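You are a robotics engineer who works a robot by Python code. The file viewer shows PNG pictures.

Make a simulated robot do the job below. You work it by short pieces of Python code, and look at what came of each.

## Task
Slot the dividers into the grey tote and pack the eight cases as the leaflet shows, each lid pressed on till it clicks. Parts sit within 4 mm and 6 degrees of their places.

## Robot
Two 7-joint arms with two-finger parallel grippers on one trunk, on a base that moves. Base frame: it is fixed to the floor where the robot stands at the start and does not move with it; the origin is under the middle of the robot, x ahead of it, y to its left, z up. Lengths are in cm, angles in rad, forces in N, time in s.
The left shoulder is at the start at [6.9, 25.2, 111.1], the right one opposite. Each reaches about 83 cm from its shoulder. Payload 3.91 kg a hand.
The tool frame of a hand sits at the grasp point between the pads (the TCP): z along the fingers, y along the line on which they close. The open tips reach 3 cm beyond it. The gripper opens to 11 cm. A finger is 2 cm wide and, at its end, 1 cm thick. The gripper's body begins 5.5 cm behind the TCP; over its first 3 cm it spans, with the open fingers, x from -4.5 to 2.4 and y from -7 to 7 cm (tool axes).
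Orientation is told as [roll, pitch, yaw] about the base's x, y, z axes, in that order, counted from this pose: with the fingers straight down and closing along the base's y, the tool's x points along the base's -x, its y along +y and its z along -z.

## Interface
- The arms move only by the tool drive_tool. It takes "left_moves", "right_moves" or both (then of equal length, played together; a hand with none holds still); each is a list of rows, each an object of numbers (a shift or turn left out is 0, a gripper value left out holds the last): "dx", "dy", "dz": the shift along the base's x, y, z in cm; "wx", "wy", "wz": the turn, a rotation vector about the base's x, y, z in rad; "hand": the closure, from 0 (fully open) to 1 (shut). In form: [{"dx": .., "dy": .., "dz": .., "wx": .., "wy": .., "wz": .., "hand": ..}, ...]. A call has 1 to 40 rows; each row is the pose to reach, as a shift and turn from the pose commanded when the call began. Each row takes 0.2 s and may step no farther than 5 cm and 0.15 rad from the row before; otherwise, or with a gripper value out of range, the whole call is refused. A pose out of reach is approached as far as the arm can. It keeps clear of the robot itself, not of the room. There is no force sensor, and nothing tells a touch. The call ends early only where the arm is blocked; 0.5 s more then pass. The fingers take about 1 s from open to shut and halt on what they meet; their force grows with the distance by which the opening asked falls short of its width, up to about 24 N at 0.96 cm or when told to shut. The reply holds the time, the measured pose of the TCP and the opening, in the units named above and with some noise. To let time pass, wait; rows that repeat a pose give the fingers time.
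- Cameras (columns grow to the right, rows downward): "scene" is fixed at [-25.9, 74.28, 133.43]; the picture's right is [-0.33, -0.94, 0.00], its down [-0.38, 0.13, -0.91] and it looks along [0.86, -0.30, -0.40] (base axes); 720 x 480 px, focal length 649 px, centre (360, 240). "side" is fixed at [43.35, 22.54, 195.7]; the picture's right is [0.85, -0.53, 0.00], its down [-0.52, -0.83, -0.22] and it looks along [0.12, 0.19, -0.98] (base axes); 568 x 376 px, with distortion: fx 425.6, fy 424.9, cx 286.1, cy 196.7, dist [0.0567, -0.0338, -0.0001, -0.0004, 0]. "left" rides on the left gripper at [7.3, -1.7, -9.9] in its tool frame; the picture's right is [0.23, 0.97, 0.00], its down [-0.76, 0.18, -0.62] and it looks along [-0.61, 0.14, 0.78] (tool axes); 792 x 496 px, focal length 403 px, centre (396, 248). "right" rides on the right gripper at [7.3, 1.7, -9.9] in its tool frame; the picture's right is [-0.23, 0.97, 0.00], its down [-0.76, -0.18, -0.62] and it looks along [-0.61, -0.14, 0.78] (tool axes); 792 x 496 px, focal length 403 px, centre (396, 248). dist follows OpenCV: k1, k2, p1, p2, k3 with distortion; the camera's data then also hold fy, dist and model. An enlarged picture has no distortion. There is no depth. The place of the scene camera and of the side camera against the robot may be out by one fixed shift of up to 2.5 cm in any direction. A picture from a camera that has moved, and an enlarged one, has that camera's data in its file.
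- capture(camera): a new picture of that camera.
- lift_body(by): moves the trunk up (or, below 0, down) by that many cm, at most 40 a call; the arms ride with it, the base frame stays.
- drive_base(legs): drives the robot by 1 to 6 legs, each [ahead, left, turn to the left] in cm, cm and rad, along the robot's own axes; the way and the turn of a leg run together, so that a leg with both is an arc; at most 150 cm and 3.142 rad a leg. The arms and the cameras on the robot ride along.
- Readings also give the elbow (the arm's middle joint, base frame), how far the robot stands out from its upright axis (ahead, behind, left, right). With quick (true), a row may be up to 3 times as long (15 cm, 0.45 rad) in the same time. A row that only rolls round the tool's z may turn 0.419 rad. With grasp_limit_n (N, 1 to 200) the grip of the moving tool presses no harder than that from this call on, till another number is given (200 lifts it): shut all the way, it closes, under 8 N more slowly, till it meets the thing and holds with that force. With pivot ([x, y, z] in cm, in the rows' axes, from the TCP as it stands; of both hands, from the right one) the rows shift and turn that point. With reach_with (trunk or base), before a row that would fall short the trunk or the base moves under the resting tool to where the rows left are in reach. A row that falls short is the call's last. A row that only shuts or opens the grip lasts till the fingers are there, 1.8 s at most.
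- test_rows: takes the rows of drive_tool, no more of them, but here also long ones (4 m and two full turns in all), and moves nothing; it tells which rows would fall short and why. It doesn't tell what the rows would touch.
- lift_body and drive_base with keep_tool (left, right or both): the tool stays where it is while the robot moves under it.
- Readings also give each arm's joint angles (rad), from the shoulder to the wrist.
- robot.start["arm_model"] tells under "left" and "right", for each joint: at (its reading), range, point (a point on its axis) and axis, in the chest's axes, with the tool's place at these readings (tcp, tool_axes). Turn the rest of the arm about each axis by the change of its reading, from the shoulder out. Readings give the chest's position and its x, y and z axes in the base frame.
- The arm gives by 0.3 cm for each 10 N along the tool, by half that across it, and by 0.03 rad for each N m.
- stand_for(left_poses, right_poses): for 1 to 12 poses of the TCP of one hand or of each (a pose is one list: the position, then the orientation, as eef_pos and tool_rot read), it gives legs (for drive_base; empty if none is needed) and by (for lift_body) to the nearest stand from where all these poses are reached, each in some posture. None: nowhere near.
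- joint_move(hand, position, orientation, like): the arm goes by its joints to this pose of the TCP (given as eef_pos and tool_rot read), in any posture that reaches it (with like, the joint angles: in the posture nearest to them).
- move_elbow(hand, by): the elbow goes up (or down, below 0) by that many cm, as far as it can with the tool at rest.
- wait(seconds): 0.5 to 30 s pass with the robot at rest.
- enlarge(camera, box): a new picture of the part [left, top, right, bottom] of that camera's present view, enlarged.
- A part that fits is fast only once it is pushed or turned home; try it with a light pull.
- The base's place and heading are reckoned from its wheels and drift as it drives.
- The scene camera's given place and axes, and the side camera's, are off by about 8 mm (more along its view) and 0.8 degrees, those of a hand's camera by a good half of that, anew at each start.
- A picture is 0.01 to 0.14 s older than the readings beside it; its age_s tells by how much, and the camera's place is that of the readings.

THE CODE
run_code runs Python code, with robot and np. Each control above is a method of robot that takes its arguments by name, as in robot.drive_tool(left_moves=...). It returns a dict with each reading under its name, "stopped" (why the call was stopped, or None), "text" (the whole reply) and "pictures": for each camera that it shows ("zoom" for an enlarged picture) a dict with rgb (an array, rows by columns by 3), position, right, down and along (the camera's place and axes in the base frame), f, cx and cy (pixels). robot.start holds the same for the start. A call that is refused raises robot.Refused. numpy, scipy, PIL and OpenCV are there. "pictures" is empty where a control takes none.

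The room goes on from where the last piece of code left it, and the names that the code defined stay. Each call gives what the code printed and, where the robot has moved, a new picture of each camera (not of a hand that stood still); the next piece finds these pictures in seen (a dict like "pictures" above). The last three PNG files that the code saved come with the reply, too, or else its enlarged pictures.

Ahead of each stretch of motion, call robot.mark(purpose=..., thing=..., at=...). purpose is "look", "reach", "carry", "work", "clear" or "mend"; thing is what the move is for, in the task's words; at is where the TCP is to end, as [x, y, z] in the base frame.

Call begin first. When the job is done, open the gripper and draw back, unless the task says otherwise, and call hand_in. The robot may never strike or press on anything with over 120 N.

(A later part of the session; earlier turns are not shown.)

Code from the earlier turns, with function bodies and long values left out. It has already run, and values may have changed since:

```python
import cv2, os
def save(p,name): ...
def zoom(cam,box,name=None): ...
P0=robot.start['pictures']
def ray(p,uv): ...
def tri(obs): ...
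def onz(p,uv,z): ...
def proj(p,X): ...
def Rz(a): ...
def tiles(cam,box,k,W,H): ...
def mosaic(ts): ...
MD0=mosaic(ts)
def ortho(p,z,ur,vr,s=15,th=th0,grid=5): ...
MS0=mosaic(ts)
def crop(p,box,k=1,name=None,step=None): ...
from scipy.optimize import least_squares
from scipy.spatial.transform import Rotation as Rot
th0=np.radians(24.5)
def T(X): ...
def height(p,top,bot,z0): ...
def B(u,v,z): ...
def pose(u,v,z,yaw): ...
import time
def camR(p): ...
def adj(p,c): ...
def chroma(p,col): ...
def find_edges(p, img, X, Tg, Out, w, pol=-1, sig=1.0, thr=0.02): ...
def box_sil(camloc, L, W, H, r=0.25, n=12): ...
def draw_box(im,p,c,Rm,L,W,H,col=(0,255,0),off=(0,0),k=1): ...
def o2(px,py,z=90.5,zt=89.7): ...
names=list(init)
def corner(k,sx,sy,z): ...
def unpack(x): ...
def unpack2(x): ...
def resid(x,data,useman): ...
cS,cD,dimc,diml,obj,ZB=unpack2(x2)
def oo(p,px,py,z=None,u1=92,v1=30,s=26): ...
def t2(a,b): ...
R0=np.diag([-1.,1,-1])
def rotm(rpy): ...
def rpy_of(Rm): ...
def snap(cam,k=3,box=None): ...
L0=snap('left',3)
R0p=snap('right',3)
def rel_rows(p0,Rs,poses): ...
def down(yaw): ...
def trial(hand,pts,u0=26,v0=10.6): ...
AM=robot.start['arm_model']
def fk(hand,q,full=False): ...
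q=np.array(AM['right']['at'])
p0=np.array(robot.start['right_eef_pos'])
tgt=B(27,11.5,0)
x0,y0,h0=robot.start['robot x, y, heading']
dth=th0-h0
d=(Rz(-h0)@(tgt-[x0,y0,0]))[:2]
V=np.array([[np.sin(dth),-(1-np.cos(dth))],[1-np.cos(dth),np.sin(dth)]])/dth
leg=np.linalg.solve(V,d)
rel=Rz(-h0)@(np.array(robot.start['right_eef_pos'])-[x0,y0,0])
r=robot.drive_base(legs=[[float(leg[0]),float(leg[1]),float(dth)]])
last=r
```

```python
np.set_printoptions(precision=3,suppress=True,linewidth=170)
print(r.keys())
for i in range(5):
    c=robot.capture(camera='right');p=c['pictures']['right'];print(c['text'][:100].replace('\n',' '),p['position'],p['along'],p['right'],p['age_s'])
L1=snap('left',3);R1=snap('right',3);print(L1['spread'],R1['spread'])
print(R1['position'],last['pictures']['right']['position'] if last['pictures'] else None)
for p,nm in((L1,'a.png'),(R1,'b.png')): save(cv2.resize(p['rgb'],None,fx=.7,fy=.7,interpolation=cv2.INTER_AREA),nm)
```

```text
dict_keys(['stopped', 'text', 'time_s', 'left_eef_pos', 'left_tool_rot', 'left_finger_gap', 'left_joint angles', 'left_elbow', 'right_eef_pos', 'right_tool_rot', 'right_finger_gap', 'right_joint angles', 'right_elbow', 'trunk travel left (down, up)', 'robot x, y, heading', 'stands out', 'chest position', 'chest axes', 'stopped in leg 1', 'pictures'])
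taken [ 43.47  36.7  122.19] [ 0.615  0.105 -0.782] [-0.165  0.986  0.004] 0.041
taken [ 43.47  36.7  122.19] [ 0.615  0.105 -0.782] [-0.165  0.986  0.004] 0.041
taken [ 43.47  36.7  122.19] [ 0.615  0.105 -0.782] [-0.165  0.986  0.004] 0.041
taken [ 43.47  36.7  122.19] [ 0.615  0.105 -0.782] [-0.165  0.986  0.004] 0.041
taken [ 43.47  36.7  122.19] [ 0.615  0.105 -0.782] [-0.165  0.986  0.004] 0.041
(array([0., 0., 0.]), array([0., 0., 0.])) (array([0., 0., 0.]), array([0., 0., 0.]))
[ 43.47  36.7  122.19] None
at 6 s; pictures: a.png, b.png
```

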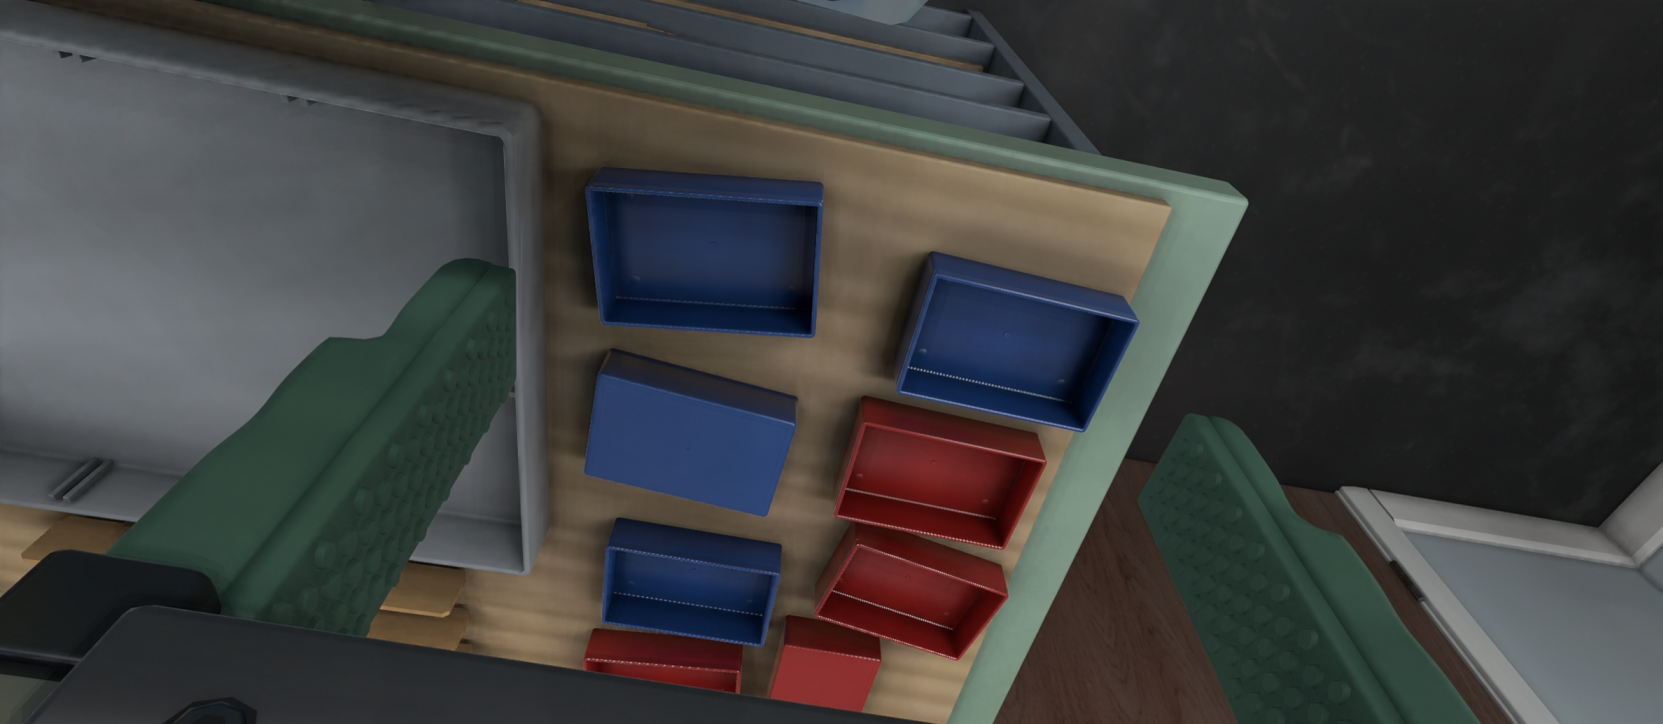

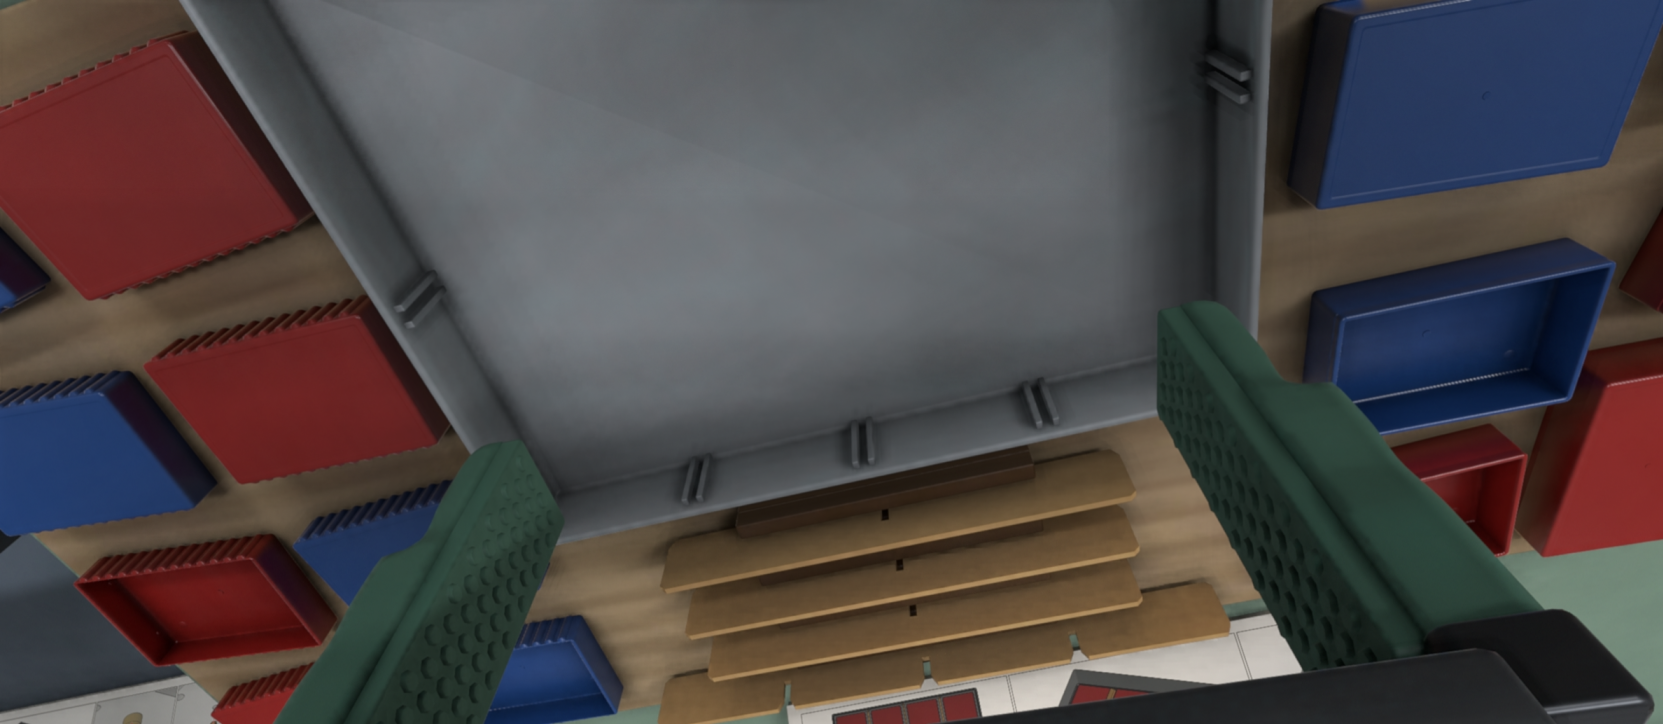

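```python
# ---------- models in the tote frame W (origin: tote centre on the board; x ahead, y left)
PR={'L':0,'W':0}
def profile(kind,d):
    H=d[2]
    if kind=='case': return np.array([(-.1,0),(-.03,.03),(0,.1),(0,H-.45),(-.05,H-.08),(-.075,H-.025),(-.13,H)])
    if kind=='lid': return np.array([(-.05,0),(0,.05),(0,H-.15),(-.045,H-.045),(-.15,H)])
    if kind=='tote': return np.array([(-.2,0),(-.06,.06),(0,.2),(0,H-.13),(-.04,H-.04),(-.13,H)])
    if kind in('long','short'): return np.array([(0,0),(0,H)])
def sil(kind,d,c,n=14,sides=None):
    pr=profile(kind,d);out=[]
    for ax,sg in (sides or [(0,1),(1,1),(0,-1),(1,-1)]):
        y=d[ax]/2+pr[:,0]-sg*c[ax];dz=np.abs(c[2]-pr[:,1]) if (c[2]>d[2] or c[2]<0) else None
        if dz is None: continue
        i=int(np.argmax(y/dz));oth=d[1-ax];m=0.9 if kind=='tote' else 0.6
        for t in np.linspace(-.5+m/oth,.5-m/oth,n):
            s=np.zeros(12);s[ax]=sg*.5;s[1-ax]=t;s[3+ax]=sg*pr[i,0]
            if pr[i,1]>d[2]/2: s[2]=1;s[5]=pr[i,1]-d[2]
            else: s[5]=pr[i,1]
            s[6+1-ax]=1;s[9+ax]=sg;out.append(s)
    return np.array(out)
def objT(o):
    # o: [x,y,z,rx,ry,rz] (euler xyz)
    return Rot.from_euler('xyz',o[3:6]).as_matrix(),np.array(o[:3])
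def gmask(p):
    if 'mask' not in p:
        a=cv2.GaussianBlur(p['rgb'],(0,0),1.5).astype(np.float32);r,g,b=a[...,0],a[...,1],a[...,2]
        m=((g>r*1.22)&(g>b*1.05)).astype(np.uint8)
        if p.get('cam') in('left','right'):
            poly={'left':[(0,262),(100,266),(104,293),(700,376),(792,385),(792,496),(0,496)],'right':[(0,440),(85,372),(150,372),(150,383),(680,311),(690,293),(750,288),(792,320),(792,496),(0,496)]}[p['cam']]
            s=p['f']/403.4;q=(np.array(poly)-[396,248])*s+[p['cx'],p['cy']]
            cv2.fillPoly(m,[q.astype(np.int32)],1)
        m=cv2.morphologyEx(m,cv2.MORPH_OPEN,np.ones((3,3),np.uint8))
        p['mask']=cv2.dilate(m,np.ones((11,11),np.uint8))
    return p['mask']
def occluded(o,X,boxes):
    oc=np.zeros(len(X),bool)
    for Rm,c,lo,hi in boxes:
        a=(o-c)@Rm;dd=(X-o)@Rm;dd=np.where(abs(dd)<1e-9,1e-9,dd)
        t1=(lo-a)/dd;t2=(hi-a)/dd
        tn=np.minimum(t1,t2).max(1);tf=np.maximum(t1,t2).min(1)
        oc|=(tn<tf)&(tn<0.985)&(tf>0)
    return oc
def kind_of(k): return {'c':'case','l':'lid'}[k[0]] if k[1] in'RB' else ('tote' if k=='tote' else ('long' if k=='dL' else 'short'))
def boxes_of(G,skip,keys):
    bs=[]
    for k in keys:
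        if k==skip: continue
        d=G['dim_'+kind_of(k)];Rm,c=objT(pose_of(G,k))
        if k=='tote':
            for ax in(0,1):
                for sg in(1,-1):
                    lo=np.array([-d[0]/2,-d[1]/2,0.]);hi=np.array([d[0]/2,d[1]/2,d[2]])
                    if sg>0: lo[ax]=hi[ax]-.35
                    else: hi[ax]=lo[ax]+.35
                    bs.append((Rm,c,lo-.03,hi+.03))
        else: bs.append((Rm,c,np.array([-d[0]/2,-d[1]/2,0.])-.03,np.array([d[0]/2,d[1]/2,d[2]])+.03))
    return bs
def pose_of(G,k):
    if k=='tote': return np.zeros(6)
    o=G[k]
    if len(o)==6: return o
    if k.endswith('flip'): return np.array([o[0],o[1],G['dim_'+kind_of(k)][2],np.pi,0,o[2]])
    if k[0]=='d': return np.array([o[0],o[1],G['zrack'][0],0,0,o[2]])
    return np.array([o[0],o[1],0,0,0,o[2]])
def camW(G,p,world=None):
    c=G['c_'+p['cam']];Rc=camR(p);pos=np.array(p['position'])+Rc@c[:3];Rc=Rc@Rot.from_rotvec(c[3:]).as_matrix()
    w=G[world or p.get('world','w1')];Rw=Rz(w[2]).T
    q=dict(p);q['position']=Rw@(pos-[w[0],w[1],G['zb'][0]]);Rc=Rw@Rc;q['right'],q['down'],q['along']=Rc.T;return q
def measure(G,p,k,w,keys,n=None,pose=None):
    kd=kind_of(k);d=G['dim_'+kd];Rm,c=objT(pose_of(G,k) if pose is None else pose);pc=camW(G,p)
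    Ds=sil(kd,d,(pc['position']-c)@Rm,n or (40 if kd=='tote' else 14))
    if len(Ds)==0: return None
    X=(Ds[:,:3]*d+Ds[:,3:6])@Rm.T+c
    front=(X-pc['position'])@pc['along']>3
    Ds=Ds[front];X=X[front]
    if len(X)==0: return None
    if kd=='tote': img=chroma(p,'w');pol=1;thr=0.02
    else: img=chroma(p,k[1].lower());pol=-1;thr=0.03
    ok,q,nn=find_edges(pc,img,X,Ds[:,6:9]@Rm.T,Ds[:,9:12]@Rm.T,w,pol=pol,sig=1.2,thr=thr)
    m=gmask(p);qi=np.clip(q.round().astype(int),0,[m.shape[1]-1,m.shape[0]-1])
    ok&=m[qi[:,1],qi[:,0]]==0
    ok&=~occluded(pc['position'],X,boxes_of(G,k,keys))
    if ok.sum()<3: return None
    return dict(p=p,k=k,Ds=Ds[ok],q=q[ok],n=nn[ok])
def eres(G,e,pc=None):
    d=G['dim_'+kind_of(e['k'])];Rm,c=objT(pose_of(G,e.get('key',e['k'])))
    X=(e['Ds'][:,:3]*d+e['Ds'][:,3:6])@Rm.T+c
    return ((proj(pc or camW(G,e['p']),X)-e['q'])*e['n']).sum(1)
def solve(G,free,E,priors=(),extra=None,fs=1.0):
    sz=[len(G[k]) for k in free];x0=np.concatenate([G[k] for k in free]);H=dict(G)
    def setx(x):
        i=0
        for k,s in zip(free,sz): H[k]=x[i:i+s].copy();i+=s
    def f(x):
        setx(x);cams={};out=[]
        for e in E:
            if id(e['p']) not in cams: cams[id(e['p'])]=camW(H,{a:b for a,b in e['p'].items()})
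            out.append(eres(H,e,cams[id(e['p'])])*e.get('wt',1))
        r=np.concatenate(out) if out else np.zeros(0)
        r=np.sign(r)*np.sqrt(2*fs*fs*np.log1p(.5*(r/fs)**2))
        o=[r]+[(H[k]-m)/s for k,m,s in priors]
        if extra: o.append(extra(H))
        return np.concatenate(o)
    r=least_squares(f,x0,x_scale='jac',max_nfev=25);setx(r.x)
    J=r.jac
    try: sd=np.sqrt(np.diag(np.linalg.inv(J.T@J)))
    except Exception: sd=np.full(len(x0),np.nan)
    i=0;SD={}
    for k,s in zip(free,sz): SD[k]=sd[i:i+s];i+=s
    return H,SD
def overlay(G,p,keys,E=(),name=None,k=0.7,box=None):
    pc=camW(G,p);im=p['rgb'];off=np.zeros(2)
    if box is not None: im=crop(p,box,k);off=np.array(box[:2])-(k-1)/2/k
    else: im=cv2.resize(im,None,fx=k,fy=k,interpolation=cv2.INTER_AREA);off=np.full(2,-(k-1)/2/k)
    for kk in keys:
        Rm,c=objT(pose_of(G,kk))
        if (c-pc['position'])@pc['along']>6:
            try: draw_box(im,pc,c,Rm,*G['dim_'+kind_of(kk)],off=off,k=k)
            except Exception: pass
    for e in E:
        if e['p'] is p:
            for q,r in zip(e['q'],eres(G,e)): cv2.circle(im,tuple(((q-off)*k).round().astype(int).tolist()),2,(255,255,0) if abs(r)<2 else (255,0,255),-1)
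    if name: save(im,name)
    return im
c0=B(62.2,10.65,0)
G={'zb':np.array([ZB]),'w0':np.array([c0[0]+.2,c0[1]+1.1,th0]),'w1':np.array([c0[0]+.2,c0[1]+1.1,th0]),'wf':np.array([c0[0],c0[1],th0]),'zrack':np.array([.4]),
 'dim_case':np.array([10.06,6.39,2.7]),'dim_lid':np.array([10.52,6.68,2.0]),'dim_tote':np.array([23.8,32.55,4.25]),'dim_long':np.array([31.5,.3,3.9]),'dim_short':np.array([22.9,.3,3.9]),'c_left':np.zeros(6),'c_right':np.zeros(6)}
for p,cn,c in((MS0,'scene',cS),(MD0,'side',cD)):
    p['cam']=cn;p['world']='wf';G['c_'+cn]=np.r_[camR(p).T@c[:3],camR(p).T@c[3:]]
L0['world']=R0p['world']='w0'
for k in names:
    t=T([*obj[k][:2],0])-[62.2,10.65,0];G[k]=np.array([t[0],t[1],obj[k][2]-th0])
for k,u in(('dL',88.44),('dS3',85.0),('dS2',81.6),('dS1',78.22)): G[k]=np.array([u-62.2,0,np.pi/2])
ALL=names+['tote','dL','dS1','dS2','dS3']
overlay(G,L1,ALL,name='a.png');overlay(G,R1,ALL,name='b.png');
```

```text
at 6 s; pictures: a.png, b.png
```

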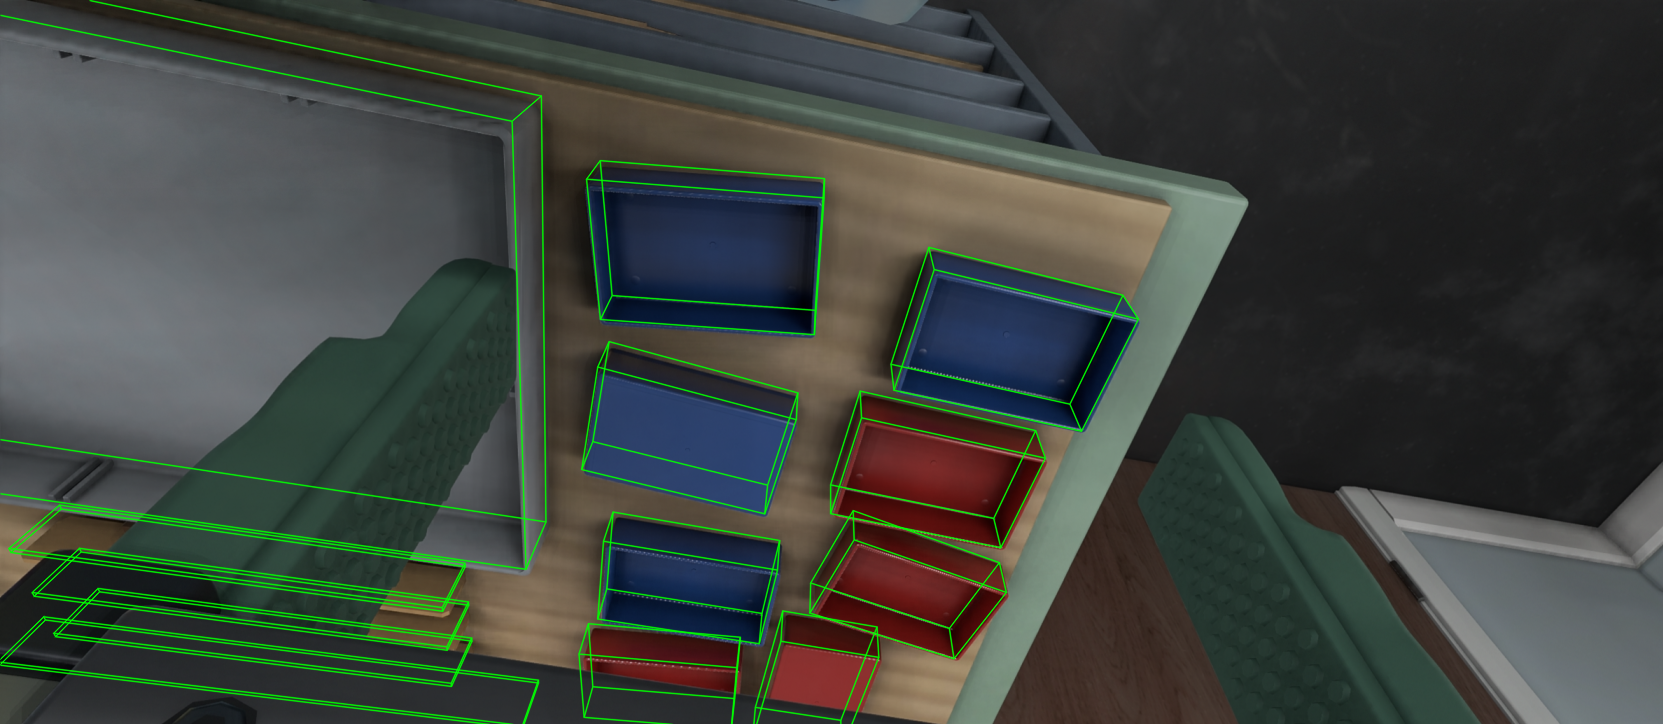

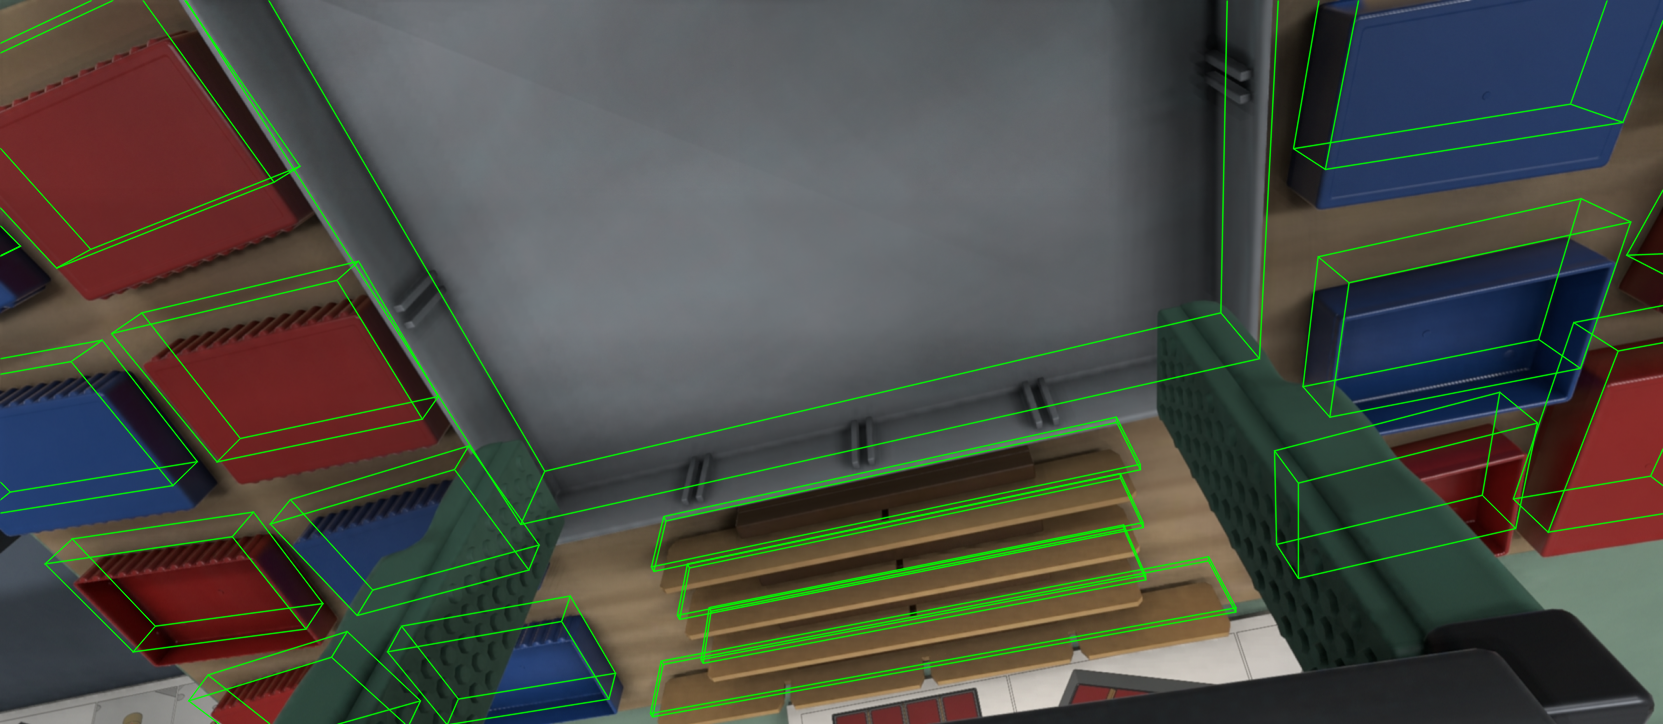

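```python
def cpt(G,k,sx,sy,z):
    Rm,c=objT(pose_of(G,k));d=G['dim_'+kind_of(k)];return Rm@(np.array([sx/2,sy/2,z])*d)+c
pts=[(R1,[11.45,0,3.9],(863,463)),(R1,[0,15.65,3.9],(1245,86)),(R1,[0,-15.65,3.9],(403,316)),(R1,cpt(G,'cB1',1,-1,1),(1570,400)),(R1,cpt(G,'lR_flip',-1,1,0),(156,665)),
(L0,[-11.8,16.2,4.25],(1090,466)),(L0,[-11.8,-16.2,4.25],(492,562)),(L0,cpt(G,'cB2',1,1,1),(1650,410)),(L1,cpt(G,'cB2',1,1,1),(1137,320)),(L1,cpt(G,'cB3',-1,1,1),(586,185)),(L1,[11.8,16.2,4.25],(528,573)),
(R0p,cpt(G,'lB3',-1,1,1),(746,645)),(R0p,cpt(G,'lB3',1,-1,1),(962,620)),(R0p,cpt(G,'lR3',-1,-1,1),(1015,606))]
ex=lambda H:np.concatenate([(proj(camW(H,p),X)[0]-np.array(q)/.7)/3 for p,X,q in pts])
camprior=[('c_left',np.zeros(6),np.array([.3]*3+[.006]*3)),('c_right',np.zeros(6),np.array([.3]*3+[.006]*3))]
G,SD=solve(G,['zb','w0','w1','c_left','c_right'],[],camprior,ex);print(ex(G)*3)
for k in ['zb','w0','w1','c_left','c_right']: print(k,G[k],SD[k])
G0=dict(G)
fixprior=[('c_scene',G['c_scene'].copy(),np.array([1.5]*3+[.02]*3)),('c_side',G['c_side'].copy(),np.array([1.5]*3+[.02]*3)),('wf',G['wf'].copy(),np.array([.01,.01,.0001]))]
hprior=[('dim_case',G['dim_case'].copy(),np.array([1,1,1])),('dim_tote',G['dim_tote'].copy(),np.array([1,1,.2]))]
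free=['zb','w0','w1','wf','c_left','c_right','c_scene','c_side','dim_case','dim_lid','dim_tote']+names
t=time.time()
for w in (10,5,3):
    E=[]
    for p in (MS0,MD0,L0,R0p,L1,R1):
        for k in names+['tote']:
            e=measure(G,p,k,min(w,4) if p['cam'] in('scene','side') else w,ALL)
            if e: E.append(e)
    G,SD=solve(G,free,E,camprior+fixprior+hprior)
    rr=np.concatenate([eres(G,e) for e in E]);print(w,len(rr),np.median(abs(rr)),time.time()-t)
for k in free[:11]: print(k,G[k],SD[k])
overlay(G,L1,ALL,E,name='a.png');overlay(G,R1,ALL,E,name='b.png');
```

```text
[ 0.788 -0.036 -2.877 -1.059  1.734 -0.931 -0.019  0.108 -2.074  1.372 -3.889 -1.31   0.423 -2.248 -0.069  1.365  3.248 -0.556 -1.654  2.667  0.983  0.62  -4.565  0.924
  4.989 -1.746  3.102  0.991]
zb [87.609] [0.235]
w0 [52.993 35.973  0.425] [0.272 0.266 0.005]
w1 [53.437 36.811  0.437] [0.244 0.249 0.004]
c_left [-0.326  0.326  0.316 -0.003 -0.003  0.002] [0.232 0.246 0.223 0.005 0.004 0.004]
c_right [ 0.09  -0.399 -0.378 -0.004 -0.002 -0.01 ] [0.235 0.242 0.224 0.004 0.003 0.004]
10 2864 0.35389681185548005 32.12149691581726
5 3161 0.3987278341826583 59.33281373977661
3 3078 0.3683490803942444 78.86961793899536
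zb [87.015] [0.407]
w0 [53.638 36.209  0.426] [0.365 0.304 0.004]
w1 [53.95  36.565  0.435] [0.289 0.239 0.004]
wf [52.183 35.485  0.428] [0.01 0.01 0.  ]
c_left [-0.157  0.275  0.339 -0.003 -0.005  0.   ] [0.241 0.216 0.214 0.001 0.003 0.003]
c_right [-0.096 -0.044 -0.358  0.001 -0.005 -0.01 ] [0.23  0.217 0.226 0.    0.003 0.003]
c_scene [-0.461 -0.088 -2.29  -0.002 -0.006 -0.005] [0.104 0.317 0.755 0.    0.    0.   ]
c_side [ 0.332 -0.295 -1.12  -0.001 -0.002  0.001] [0.074 0.087 0.674 0.001 0.001 0.   ]
dim_case [10.319  6.582  2.785] [0.091 0.058 0.025]
dim_lid [10.81   6.851  2.076] [0.096 0.061 0.019]
dim_tote [24.49  33.439  4.383] [0.218 0.297 0.039]
at 6 s; pictures: a.png, b.png
```

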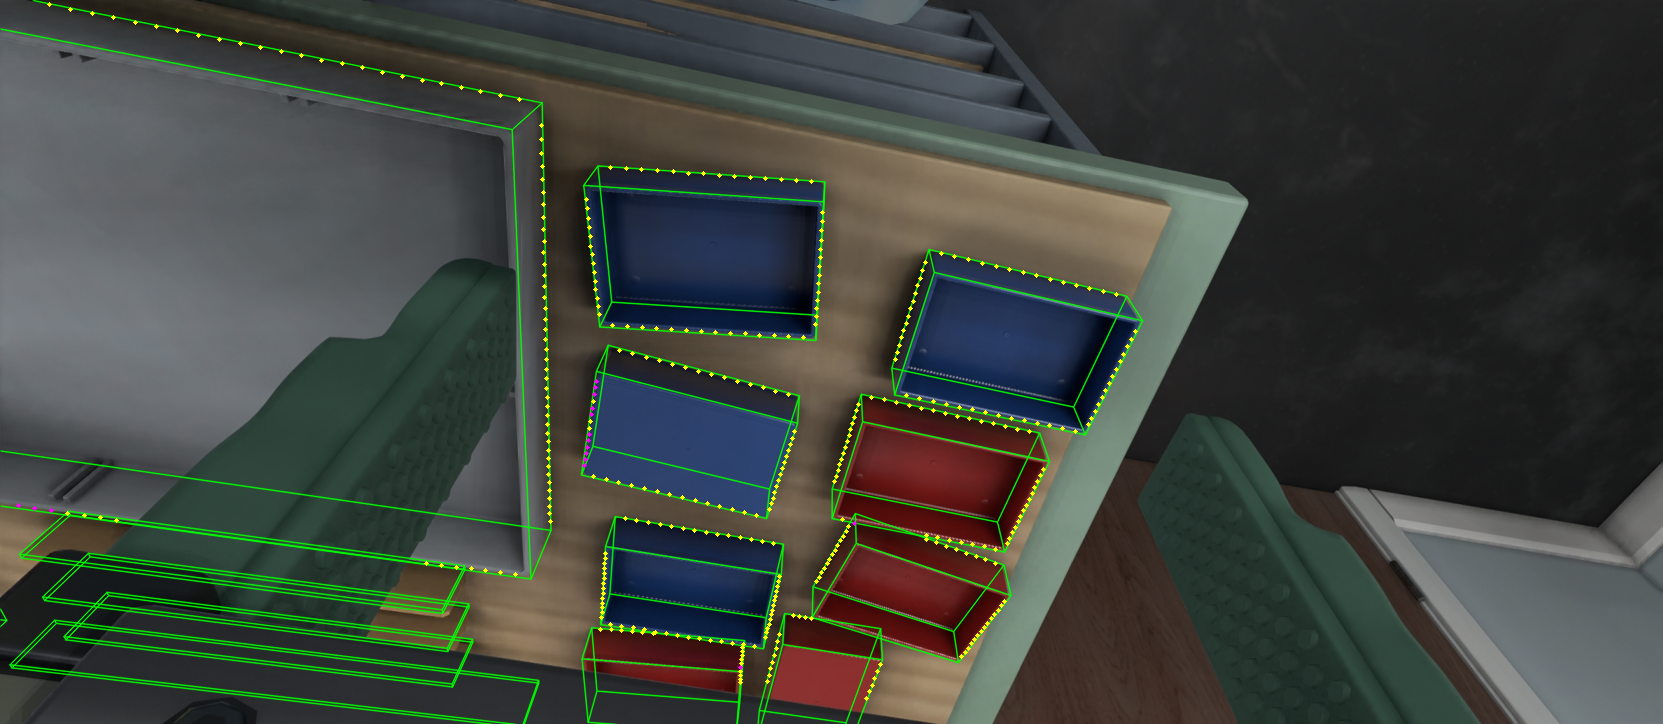

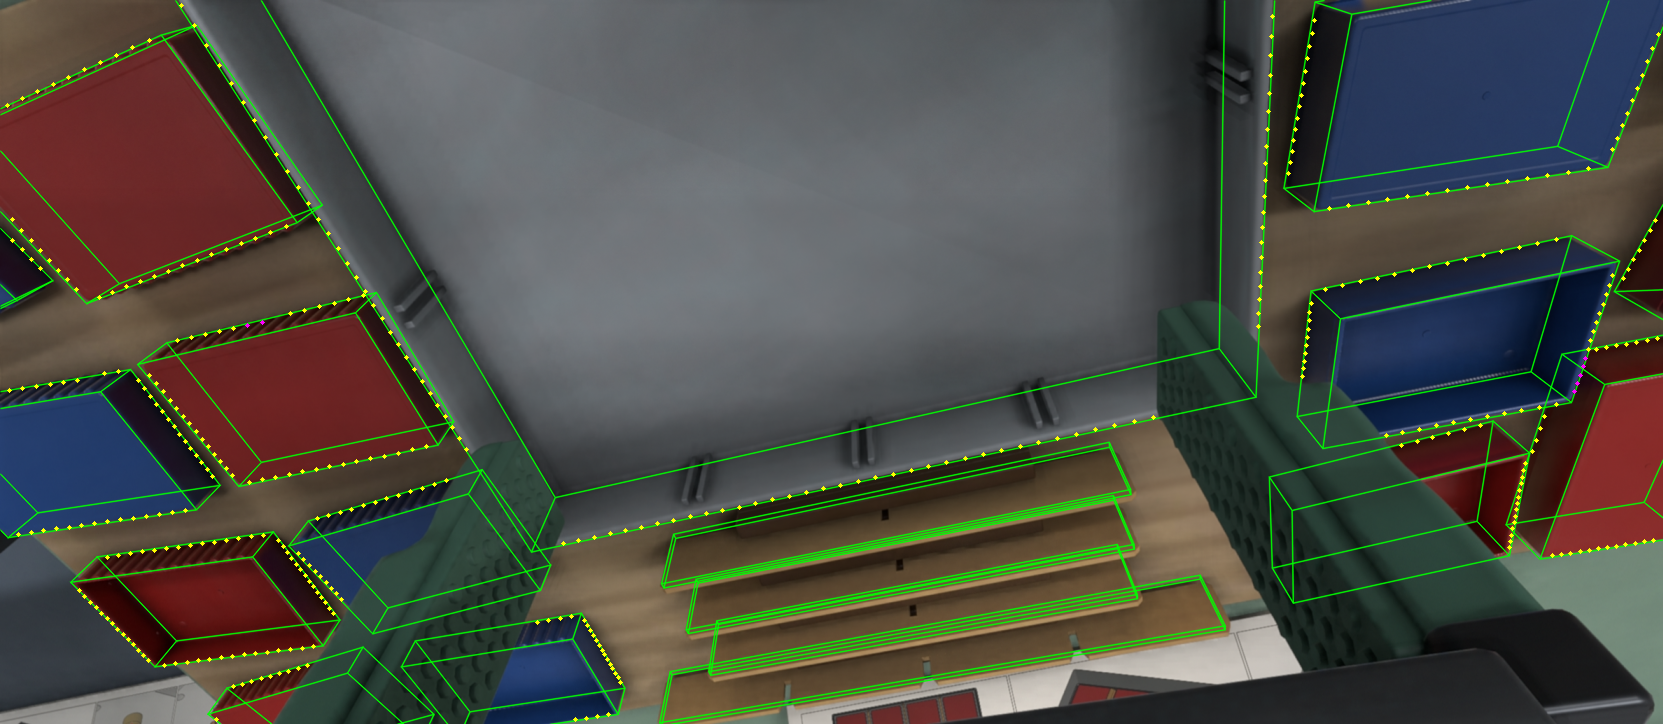

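```python
sc=G['dim_tote'][1]/32.55
for k in('dL','dS1','dS2','dS3'): G[k]=G[k]*[sc,sc,1]
G['dim_long']=G['dim_long']*[sc,1,sc];G['dim_short']=G['dim_short']*[sc,1,sc]
def W2B(p): w=G['w1'];return Rz(w[2])@np.array(p,float)+[w[0],w[1],G['zb'][0]]
def B2W(p): w=G['w1'];return Rz(w[2]).T@(np.array(p,float)-[w[0],w[1],G['zb'][0]])
pd_,ps_=camW(G,MD0),camW(G,MS0)
print('leaflet bottom',onz(pd_,(549/.6,97/.6),-1.3),onz(pd_,(1024/.6,368/.6),-1.3))
sS=camW(G,dict(P0['scene'],cam='scene',world='wf'));print('top right',tri([(pd_,(1243/.6,26/.6)),(sS,(290,73))]))
mount_obs={'left':[],'right':[]}
def note_mount(r,pics):
    for h in('left','right'):
        if h in pics and h+'_eef_pos' in r:
            Rt=rotm(r[h+'_tool_rot']);p=pics[h]
            mount_obs[h].append((Rt.T@(p['position']-np.array(r[h+'_eef_pos'])),Rt.T@camR(p)))
note_mount(robot.start,P0);note_mount(last,{'left':L1,'right':R1})
for h in mount_obs:
    for a,b in mount_obs[h]: print(h,a,b.T.round(4).tolist())
def testp(hand,poses,r0=None):
    r0=r0 or last
    p0=np.array(r0[hand+'_eef_pos']);Rs=rotm(r0[hand+'_tool_rot'])
    return robot.test_rows(**{hand+'_moves':rel_rows(p0,Rs,poses)})['text']
wy=G['w1'][2]
for v in(-1.6,-4):
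  for xx in (26.2,27,29):
    print('R',xx,v,testp('right',[(W2B([xx,v,11]),down(wy-np.pi/2)),(W2B([xx,v,5.3]),down(wy-np.pi/2))]))
for xx in (26.2,27,29,31):
    print('L',xx,testp('left',[(W2B([10,15,22]),down(wy+np.pi/4)),(W2B([xx,1.6,11]),down(wy+np.pi/2)),(W2B([xx,1.6,5.3]),down(wy+np.pi/2))]))
```

```text
leaflet bottom [31.356 32.523 -1.3  ] [ 32.665 -10.216  -1.3  ]
top right (array([47.478, -9.78 , 25.691]), [0.03, 0.03])
left [ 7.348 -1.737 -9.743] [[0.227, 0.9739, 0.0002], [-0.7613, 0.1775, -0.6238], [-0.6074, 0.1413, 0.7817]]
left [ 7.43  -1.909 -9.902] [[0.2296, 0.9733, 0.0005], [-0.7612, 0.1799, -0.6231], [-0.6065, 0.1427, 0.7822]]
right [ 7.162  1.673 -9.758] [[-0.2272, 0.9738, 0.0015], [-0.7617, -0.1768, -0.6233], [-0.6067, -0.1428, 0.782]]
right [ 7.216  1.616 -9.87 ] [[-0.2292, 0.9734, -0.0035], [-0.7605, -0.1813, -0.6235], [-0.6075, -0.1403, 0.7818]]
R 26.2 -1.6 every row is in reach
R 27 -1.6 right hand would fall short: row 1, 2 (row 1: the arm is stretched; short by 0.8 cm and 0.035 rad; the last pose is in reach with the trunk moved by -5.0 cm; with reach_with the robot looks for a place from which the rows are in reach)
R 29 -1.6 right hand would fall short: row 1, 2 (row 1: the arm is stretched; short by 3.4 cm and 0.157 rad; no clear posture reaches the last pose from here; it does with the base 10.0 cm ahead and 0.0 to the left; it does with the tool turned by [0.489, -0.175, 0.0] rad about the base axes; with reach_with the robot looks for a place from which the rows are in reach)
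R 26.2 -4 every row is in reach
R 27 -4 every row is in reach
R 29 -4 right hand would fall short: row 1, 2 (row 1: the arm is stretched; short by 2.0 cm and 0.087 rad; no clear posture reaches the last pose from here; it does with the base 10.0 cm ahead and 0.0 to the left; it does with the tool turned by [0.489, -0.175, 0.0] rad about the base axes; with reach_with the robot looks for a place from which the rows are in reach)
L 26.2 left hand would fall short: row 2, 3 (row 2: joint 2 at its end (1 is at the shoulder); short by 20.7 cm and 0.698 rad; another posture of the arm reaches the last pose; with reach_with the robot looks for a place from which the rows are in reach)
L 27 left hand would fall short: row 2, 3 (row 2: joint 2 at its end (1 is at the shoulder); short by 21.2 cm and 0.681 rad; another posture of the arm reaches the last pose; with reach_with the robot looks for a place from which the rows are in reach)
L 29 left hand would fall short: row 2, 3 (row 2: joint 2 at its end (1 is at the shoulder); short by 22.6 cm and 0.681 rad; the last pose is in reach with the trunk moved by -5.0 cm; with reach_with the robot looks for a place from which the rows are in reach)
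L 31 left hand would fall short: row 2, 3 (row 2: joint 2 at its end (1 is at the shoulder); short by 24.0 cm and 0.698 rad; no clear posture reaches the last pose from here; it does with the base 10.0 cm ahead and 0.0 to the left; it does with the tool turned by [0.227, -0.471, 0.0] rad about the base axes; with reach_with the robot looks for a place from which the rows are in reach)
at 6 s; pictures: scene, side
```

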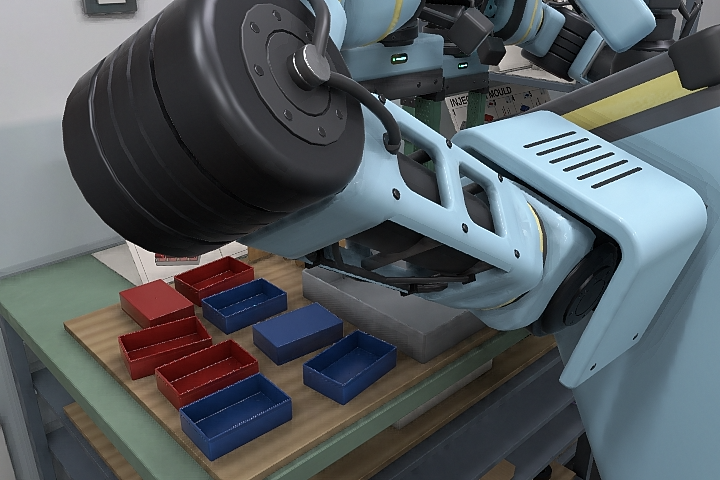

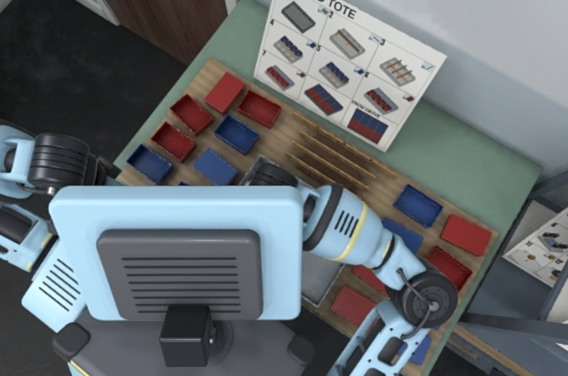

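```python
def mount(h):
    az=np.radians(13.13)*(1 if h=='right' else -1);el=np.radians(38.55)
    rad=np.array([np.cos(az),np.sin(az),0]);al=-np.sin(el)*rad+np.array([0,0,np.cos(el)]);rt=np.array([-np.sin(az),np.cos(az),0])
    return 7.5*rad+[0,0,-9.87],np.stack([rt,np.cross(al,rt),al],1)
print(mount('left'),mount('right'))
def tool_from_cam(h,p):
    t,Rm=mount(h);Rt=Rot.from_matrix(camR(p)@Rm.T).as_matrix();return np.array(p['position'])-Rt@t,Rt
act={'left':tool_from_cam('left',L1),'right':tool_from_cam('right',R1)}
cmd={h:(act[h][0].copy(),act[h][1].copy()) for h in act};grip={'left':0.0,'right':0.0}
def toW(pr): return B2W(pr[0]),Rz(G['w1'][2]).T@pr[1]
def toB(p,Rm): return W2B(p),Rz(G['w1'][2])@Rm
def Rx(a): return Rot.from_rotvec([a,0,0]).as_matrix()
def Ry(a): return Rot.from_rotvec([0,a,0]).as_matrix()
def dn(deg): return down(np.radians(deg))
def hv(gap): return float(np.clip(1-gap/11.0,0,1))
def dense(start,g0,wps):
    # wps: dict(p,R,g,b(blend cm),v(cm/row)); base frame
    P=[start[0]];Rs=[start[1]];Gs=[g0]
    for w in wps: P.append(np.array(w['p']) if w.get('p') is not None else P[-1]);Rs.append(w['R'] if w.get('R') is not None else Rs[-1]);Gs.append(w['g'] if w.get('g') is not None else Gs[-1])
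    n=len(wps);rv=[Rot.from_matrix(Rs[i+1]@Rs[i].T).as_rotvec() for i in range(n)]
    ln=[max(np.linalg.norm(P[i+1]-P[i]),np.linalg.norm(rv[i])*8,1e-6) for i in range(n)]
    s0=np.r_[0,np.cumsum(ln)];bl=[0]+[min(wps[i].get('b',3),ln[i]*.5,ln[i+1]*.5) for i in range(n-1)]+[0]
    ss=np.linspace(0,s0[-1],400)
    def ramp(x,b): 
        return np.maximum(x,0) if b<1e-6 else np.where(x<-b,0,np.where(x>b,x,(x+b)**2/(4*b)))
    fr=np.stack([(ramp(ss-s0[i],bl[i])-ramp(ss-s0[i+1],bl[i+1]))/ln[i] for i in range(n)],1)
    pos=P[0]+fr@np.diff(np.array(P),axis=0);gs=Gs[0]+fr@np.diff(Gs)
    Q=Rot.from_matrix(np.repeat(Rs[0][None],len(ss),0))
    for i in range(n): Q=Rot.from_rotvec(fr[:,i:i+1]*rv[i])*Q
    seg=np.clip(np.searchsorted(s0,ss,side='right')-1,0,n-1);vm=np.array([wps[i].get('v',4.4) for i in seg])
    dp=np.linalg.norm(np.diff(pos,axis=0),axis=1);da=(Q[1:]*Q[:-1].inv()).magnitude()
    cost=np.maximum(np.maximum(dp/vm[1:],da/0.135),np.abs(np.diff(gs))/0.2)+1e-9
    return pos,Q,gs,np.r_[0,np.cumsum(cost)]
def timing(N,ease=2.0):
    t=(np.arange(N)+.5);v=np.minimum(1,np.minimum(t/ease*1.0+.15,(N-t)/ease*1.0+.05));return np.cumsum(v)/v.sum(),v.sum()
def plan(moves,starts=None,g0=None,minrows=1):
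    dn_={h:dense((starts or cmd)[h],(g0 or grip)[h],w) for h,w in moves.items()}
    C=max(d[3][-1] for d in dn_.values());N=minrows
    while timing(N)[1]<C: N+=1
    fr=timing(N)[0];out={}
    for h,(pos,Q,gs,c) in dn_.items():
        idx=np.interp(fr*c[-1],c,np.arange(len(c)));i=np.minimum(idx.astype(int),len(c)-2);a=idx-i
        pp=pos[i]+(pos[i+1]-pos[i])*a[:,None];qq=Rot.from_rotvec((Q[i+1]*Q[i].inv()).as_rotvec()*a[:,None])*Q[i]
        out[h]=[(pp[j],qq[j].as_matrix(),float(np.clip(gs[i[j]]+(gs[i[j]+1]-gs[i[j]])*a[j],0,1))) for j in range(N)]
    return out
def rows_of(h,seq,start,withg=True):
    rows=rel_rows(start[0],start[1],[(p,Rm) for p,Rm,g in seq])
    if withg:
        for r,(p,Rm,g) in zip(rows,seq): r['hand']=g
    return rows
def wpsB(wps,off=None):
    o=[]
    for w in wps:
        w=dict(w)
        if w.get('p') is not None: w['p']=W2B(w['p'])
        if w.get('R') is not None: w['R']=Rz(G['w1'][2])@w['R']
        if off is not None:
            if w.get('p') is not None: w['p']=w['p']+off[0]
            if w.get('R') is not None: w['R']=off[1]@w['R']
        o.append(w)
    return o
OFF={h:(np.zeros(3),np.eye(3)) for h in cmd}
def refresh(hs):
    for h in hs:
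        p=robot.capture(camera=h)['pictures'][h];act[h]=tool_from_cam(h,p);note_mount(last,{h:p})
def show(h):
    p,Rm=toW(act[h]);pc,Rc=toW(cmd[h])
    print(h,'act W',p,'rpy',np.degrees(rpy_of(Rm)).round(2),'act-cmd',p-pc,np.degrees(Rot.from_matrix(Rm@Rc.T).as_rotvec()).round(2),'gap',last[h+'_finger_gap'],'q',last[h+'_joint angles'])
def go(test=False,free=True,minrows=1,limit=None,**moves):
    global last
    seqs=plan({h:wpsB(w,OFF[h]) for h,w in moves.items()},minrows=minrows);N=len(next(iter(seqs.values())))
    if test:
        st=max(1,int(np.ceil(N/40)))
        r=robot.test_rows(**{h+'_moves':rows_of(h,s[::-1][::st][::-1],cmd[h],False) for h,s in seqs.items()});print(N,'rows:',r['text']);return 'every row is in reach' in r['text']
    for a in range(0,N,40):
        kw={h+'_moves':rows_of(h,s[a:a+40],cmd[h]) for h,s in seqs.items()}
        if limit: kw['grasp_limit_n']=limit
        last=robot.drive_tool(**kw)
        for h,s in seqs.items(): p,Rm,g=s[min(a+40,N)-1];cmd[h]=(p,Rm);grip[h]=g
        if last['stopped']: break
    refresh(moves)
    if last['stopped']:
        print('STOPPED',last['text'].split('\n')[-1],last['stopped'])
    print('rows',N,'t',last['time_s'],'chest',last['chest position'])
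    for h in moves: show(h)
    return not last['stopped']
TILT=Rx(np.radians(25))@dn(-90)
def tcp_of_tip(tip,Rm): return np.array(tip,float)-3*Rm[:,2]
hov=tcp_of_tip([26.7,-1.3,7.8],TILT)
w=[dict(p=hov+[-6,0,5],R=Rx(np.radians(22))@dn(-80),g=hv(2.4),b=5),dict(p=hov,R=TILT,g=hv(2.4))]
if go(test=True,right=w+[dict(p=hov-[-.4,0,5.2])]):
    robot.mark(purpose='reach',thing='long divider',at=W2B(hov-[0,0,5.1]).tolist())
    go(right=w)
    R2=snap('right',3);overlay(G,R2,ALL,name='a.png')
```

```text
(array([ 7.304, -1.704, -9.87 ]), array([[ 0.227, -0.762, -0.607],
       [ 0.974,  0.178,  0.142],
       [ 0.   , -0.623,  0.782]])) (array([ 7.304,  1.704, -9.87 ]), array([[-0.227, -0.762, -0.607],
       [ 0.974, -0.178, -0.142],
       [ 0.   , -0.623,  0.782]]))
15 rows: every row is in reach
rows 14 t 9.5 chest [23.43, 22.54, 111.79]
right act W [26.752 -3.002 10.435] rpy [ -0.43  25.   -89.81] act-cmd [ 0.052 -0.435 -0.084] [-0.    0.39  0.37] gap 2.39 q [2.105, 0.098, -1.463, 0.777, -1.276, 1.414, -0.949]
at 9 s; pictures: scene, right, side, a.png
```

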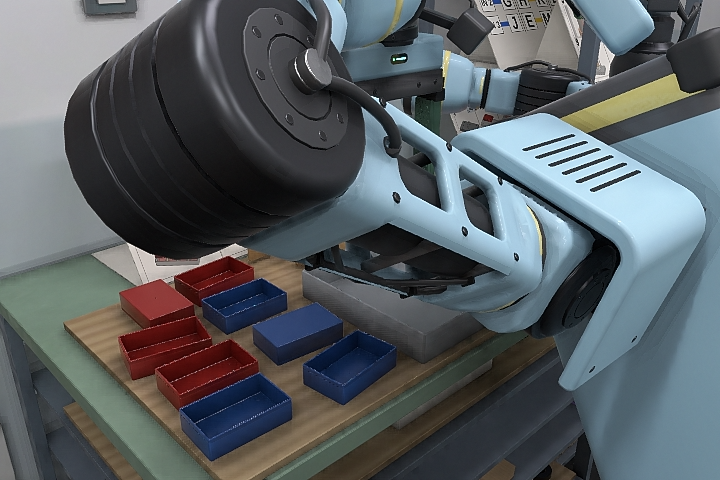

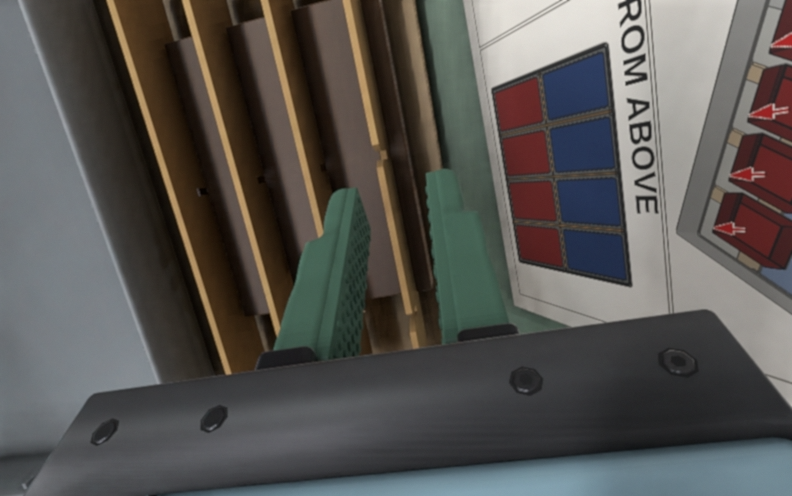

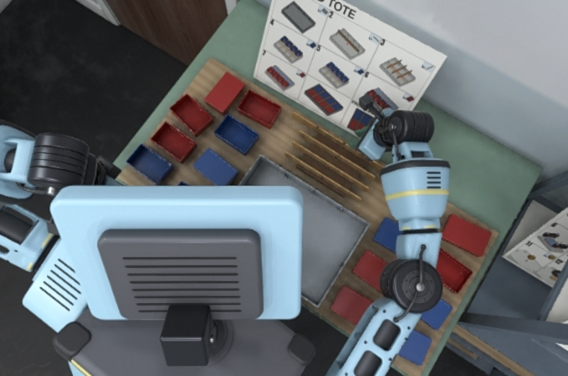

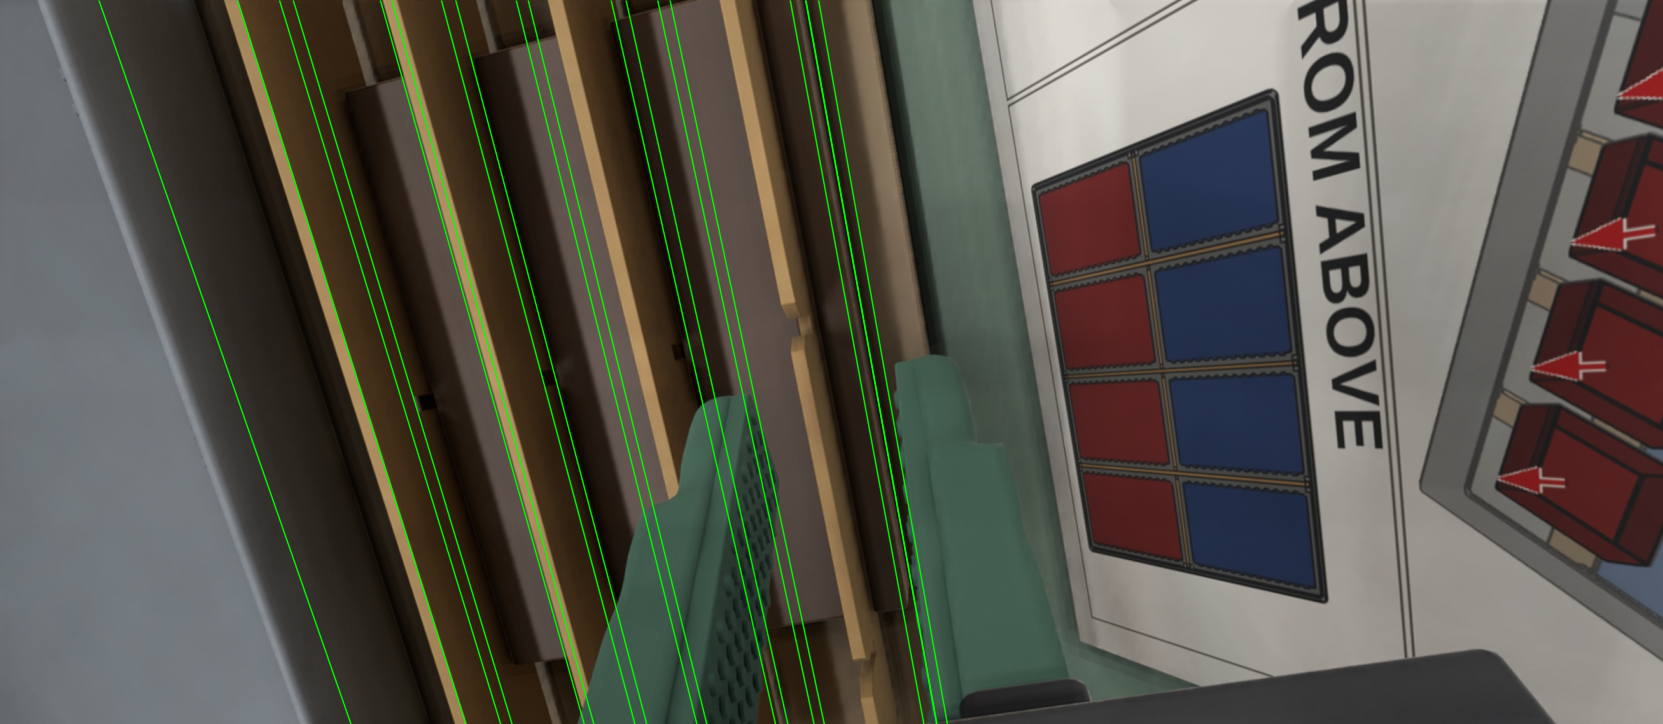

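```python
print(B2W(last['right_eef_pos']),np.degrees(rpy_of(Rz(-G['w1'][2])@rotm(last['right_tool_rot']))))
def measure_div(G,p,k,w,keys,n=30,pose=None,xr=None):
    d=G['dim_'+kind_of(k)];Rm,c=objT(pose_of(G,k) if pose is None else pose);pc=camW(G,p)
    ts=np.linspace(-.5+.7/d[0],.5-.7/d[0],n) if xr is None else np.linspace(xr[0],xr[1],n)/d[0]
    if k=='dL': ts=ts[np.abs((ts*d[0]+4)%8-4)>0.8]
    Ds=np.array([[t,sg*.5,1,0,0,0,1,0,0,0,sg,0] for sg in(1,-1) for t in ts],float)
    X=(Ds[:,:3]*d+Ds[:,3:6])@Rm.T+c;front=(X-pc['position'])@pc['along']>3;Ds=Ds[front];X=X[front]
    if len(X)==0: return None
    ok,q,nn=find_edges(pc,chroma(p,'l'),X,Ds[:,6:9]@Rm.T,Ds[:,9:12]@Rm.T,w,pol=-1,sig=1.0,thr=0.02)
    m=gmask(p);qi=np.clip(q.round().astype(int),0,[m.shape[1]-1,m.shape[0]-1]);ok&=m[qi[:,1],qi[:,0]]==0
    ok&=~occluded(pc['position'],X+[0,0,.05],boxes_of(G,k,keys))
    return dict(p=p,k=k,Ds=Ds[ok],q=q[ok],n=nn[ok]) if ok.sum()>=3 else None
crop(R2,[950,330,1400,1030],1.5,'a.png',50)
crop(R1,[900,560,1800,1030],1.6,'b.png',50)
```

```text
[26.706 -2.842 10.485] [ -0.401  25.096 -89.697]
at 9 s; pictures: a.png, b.png
```

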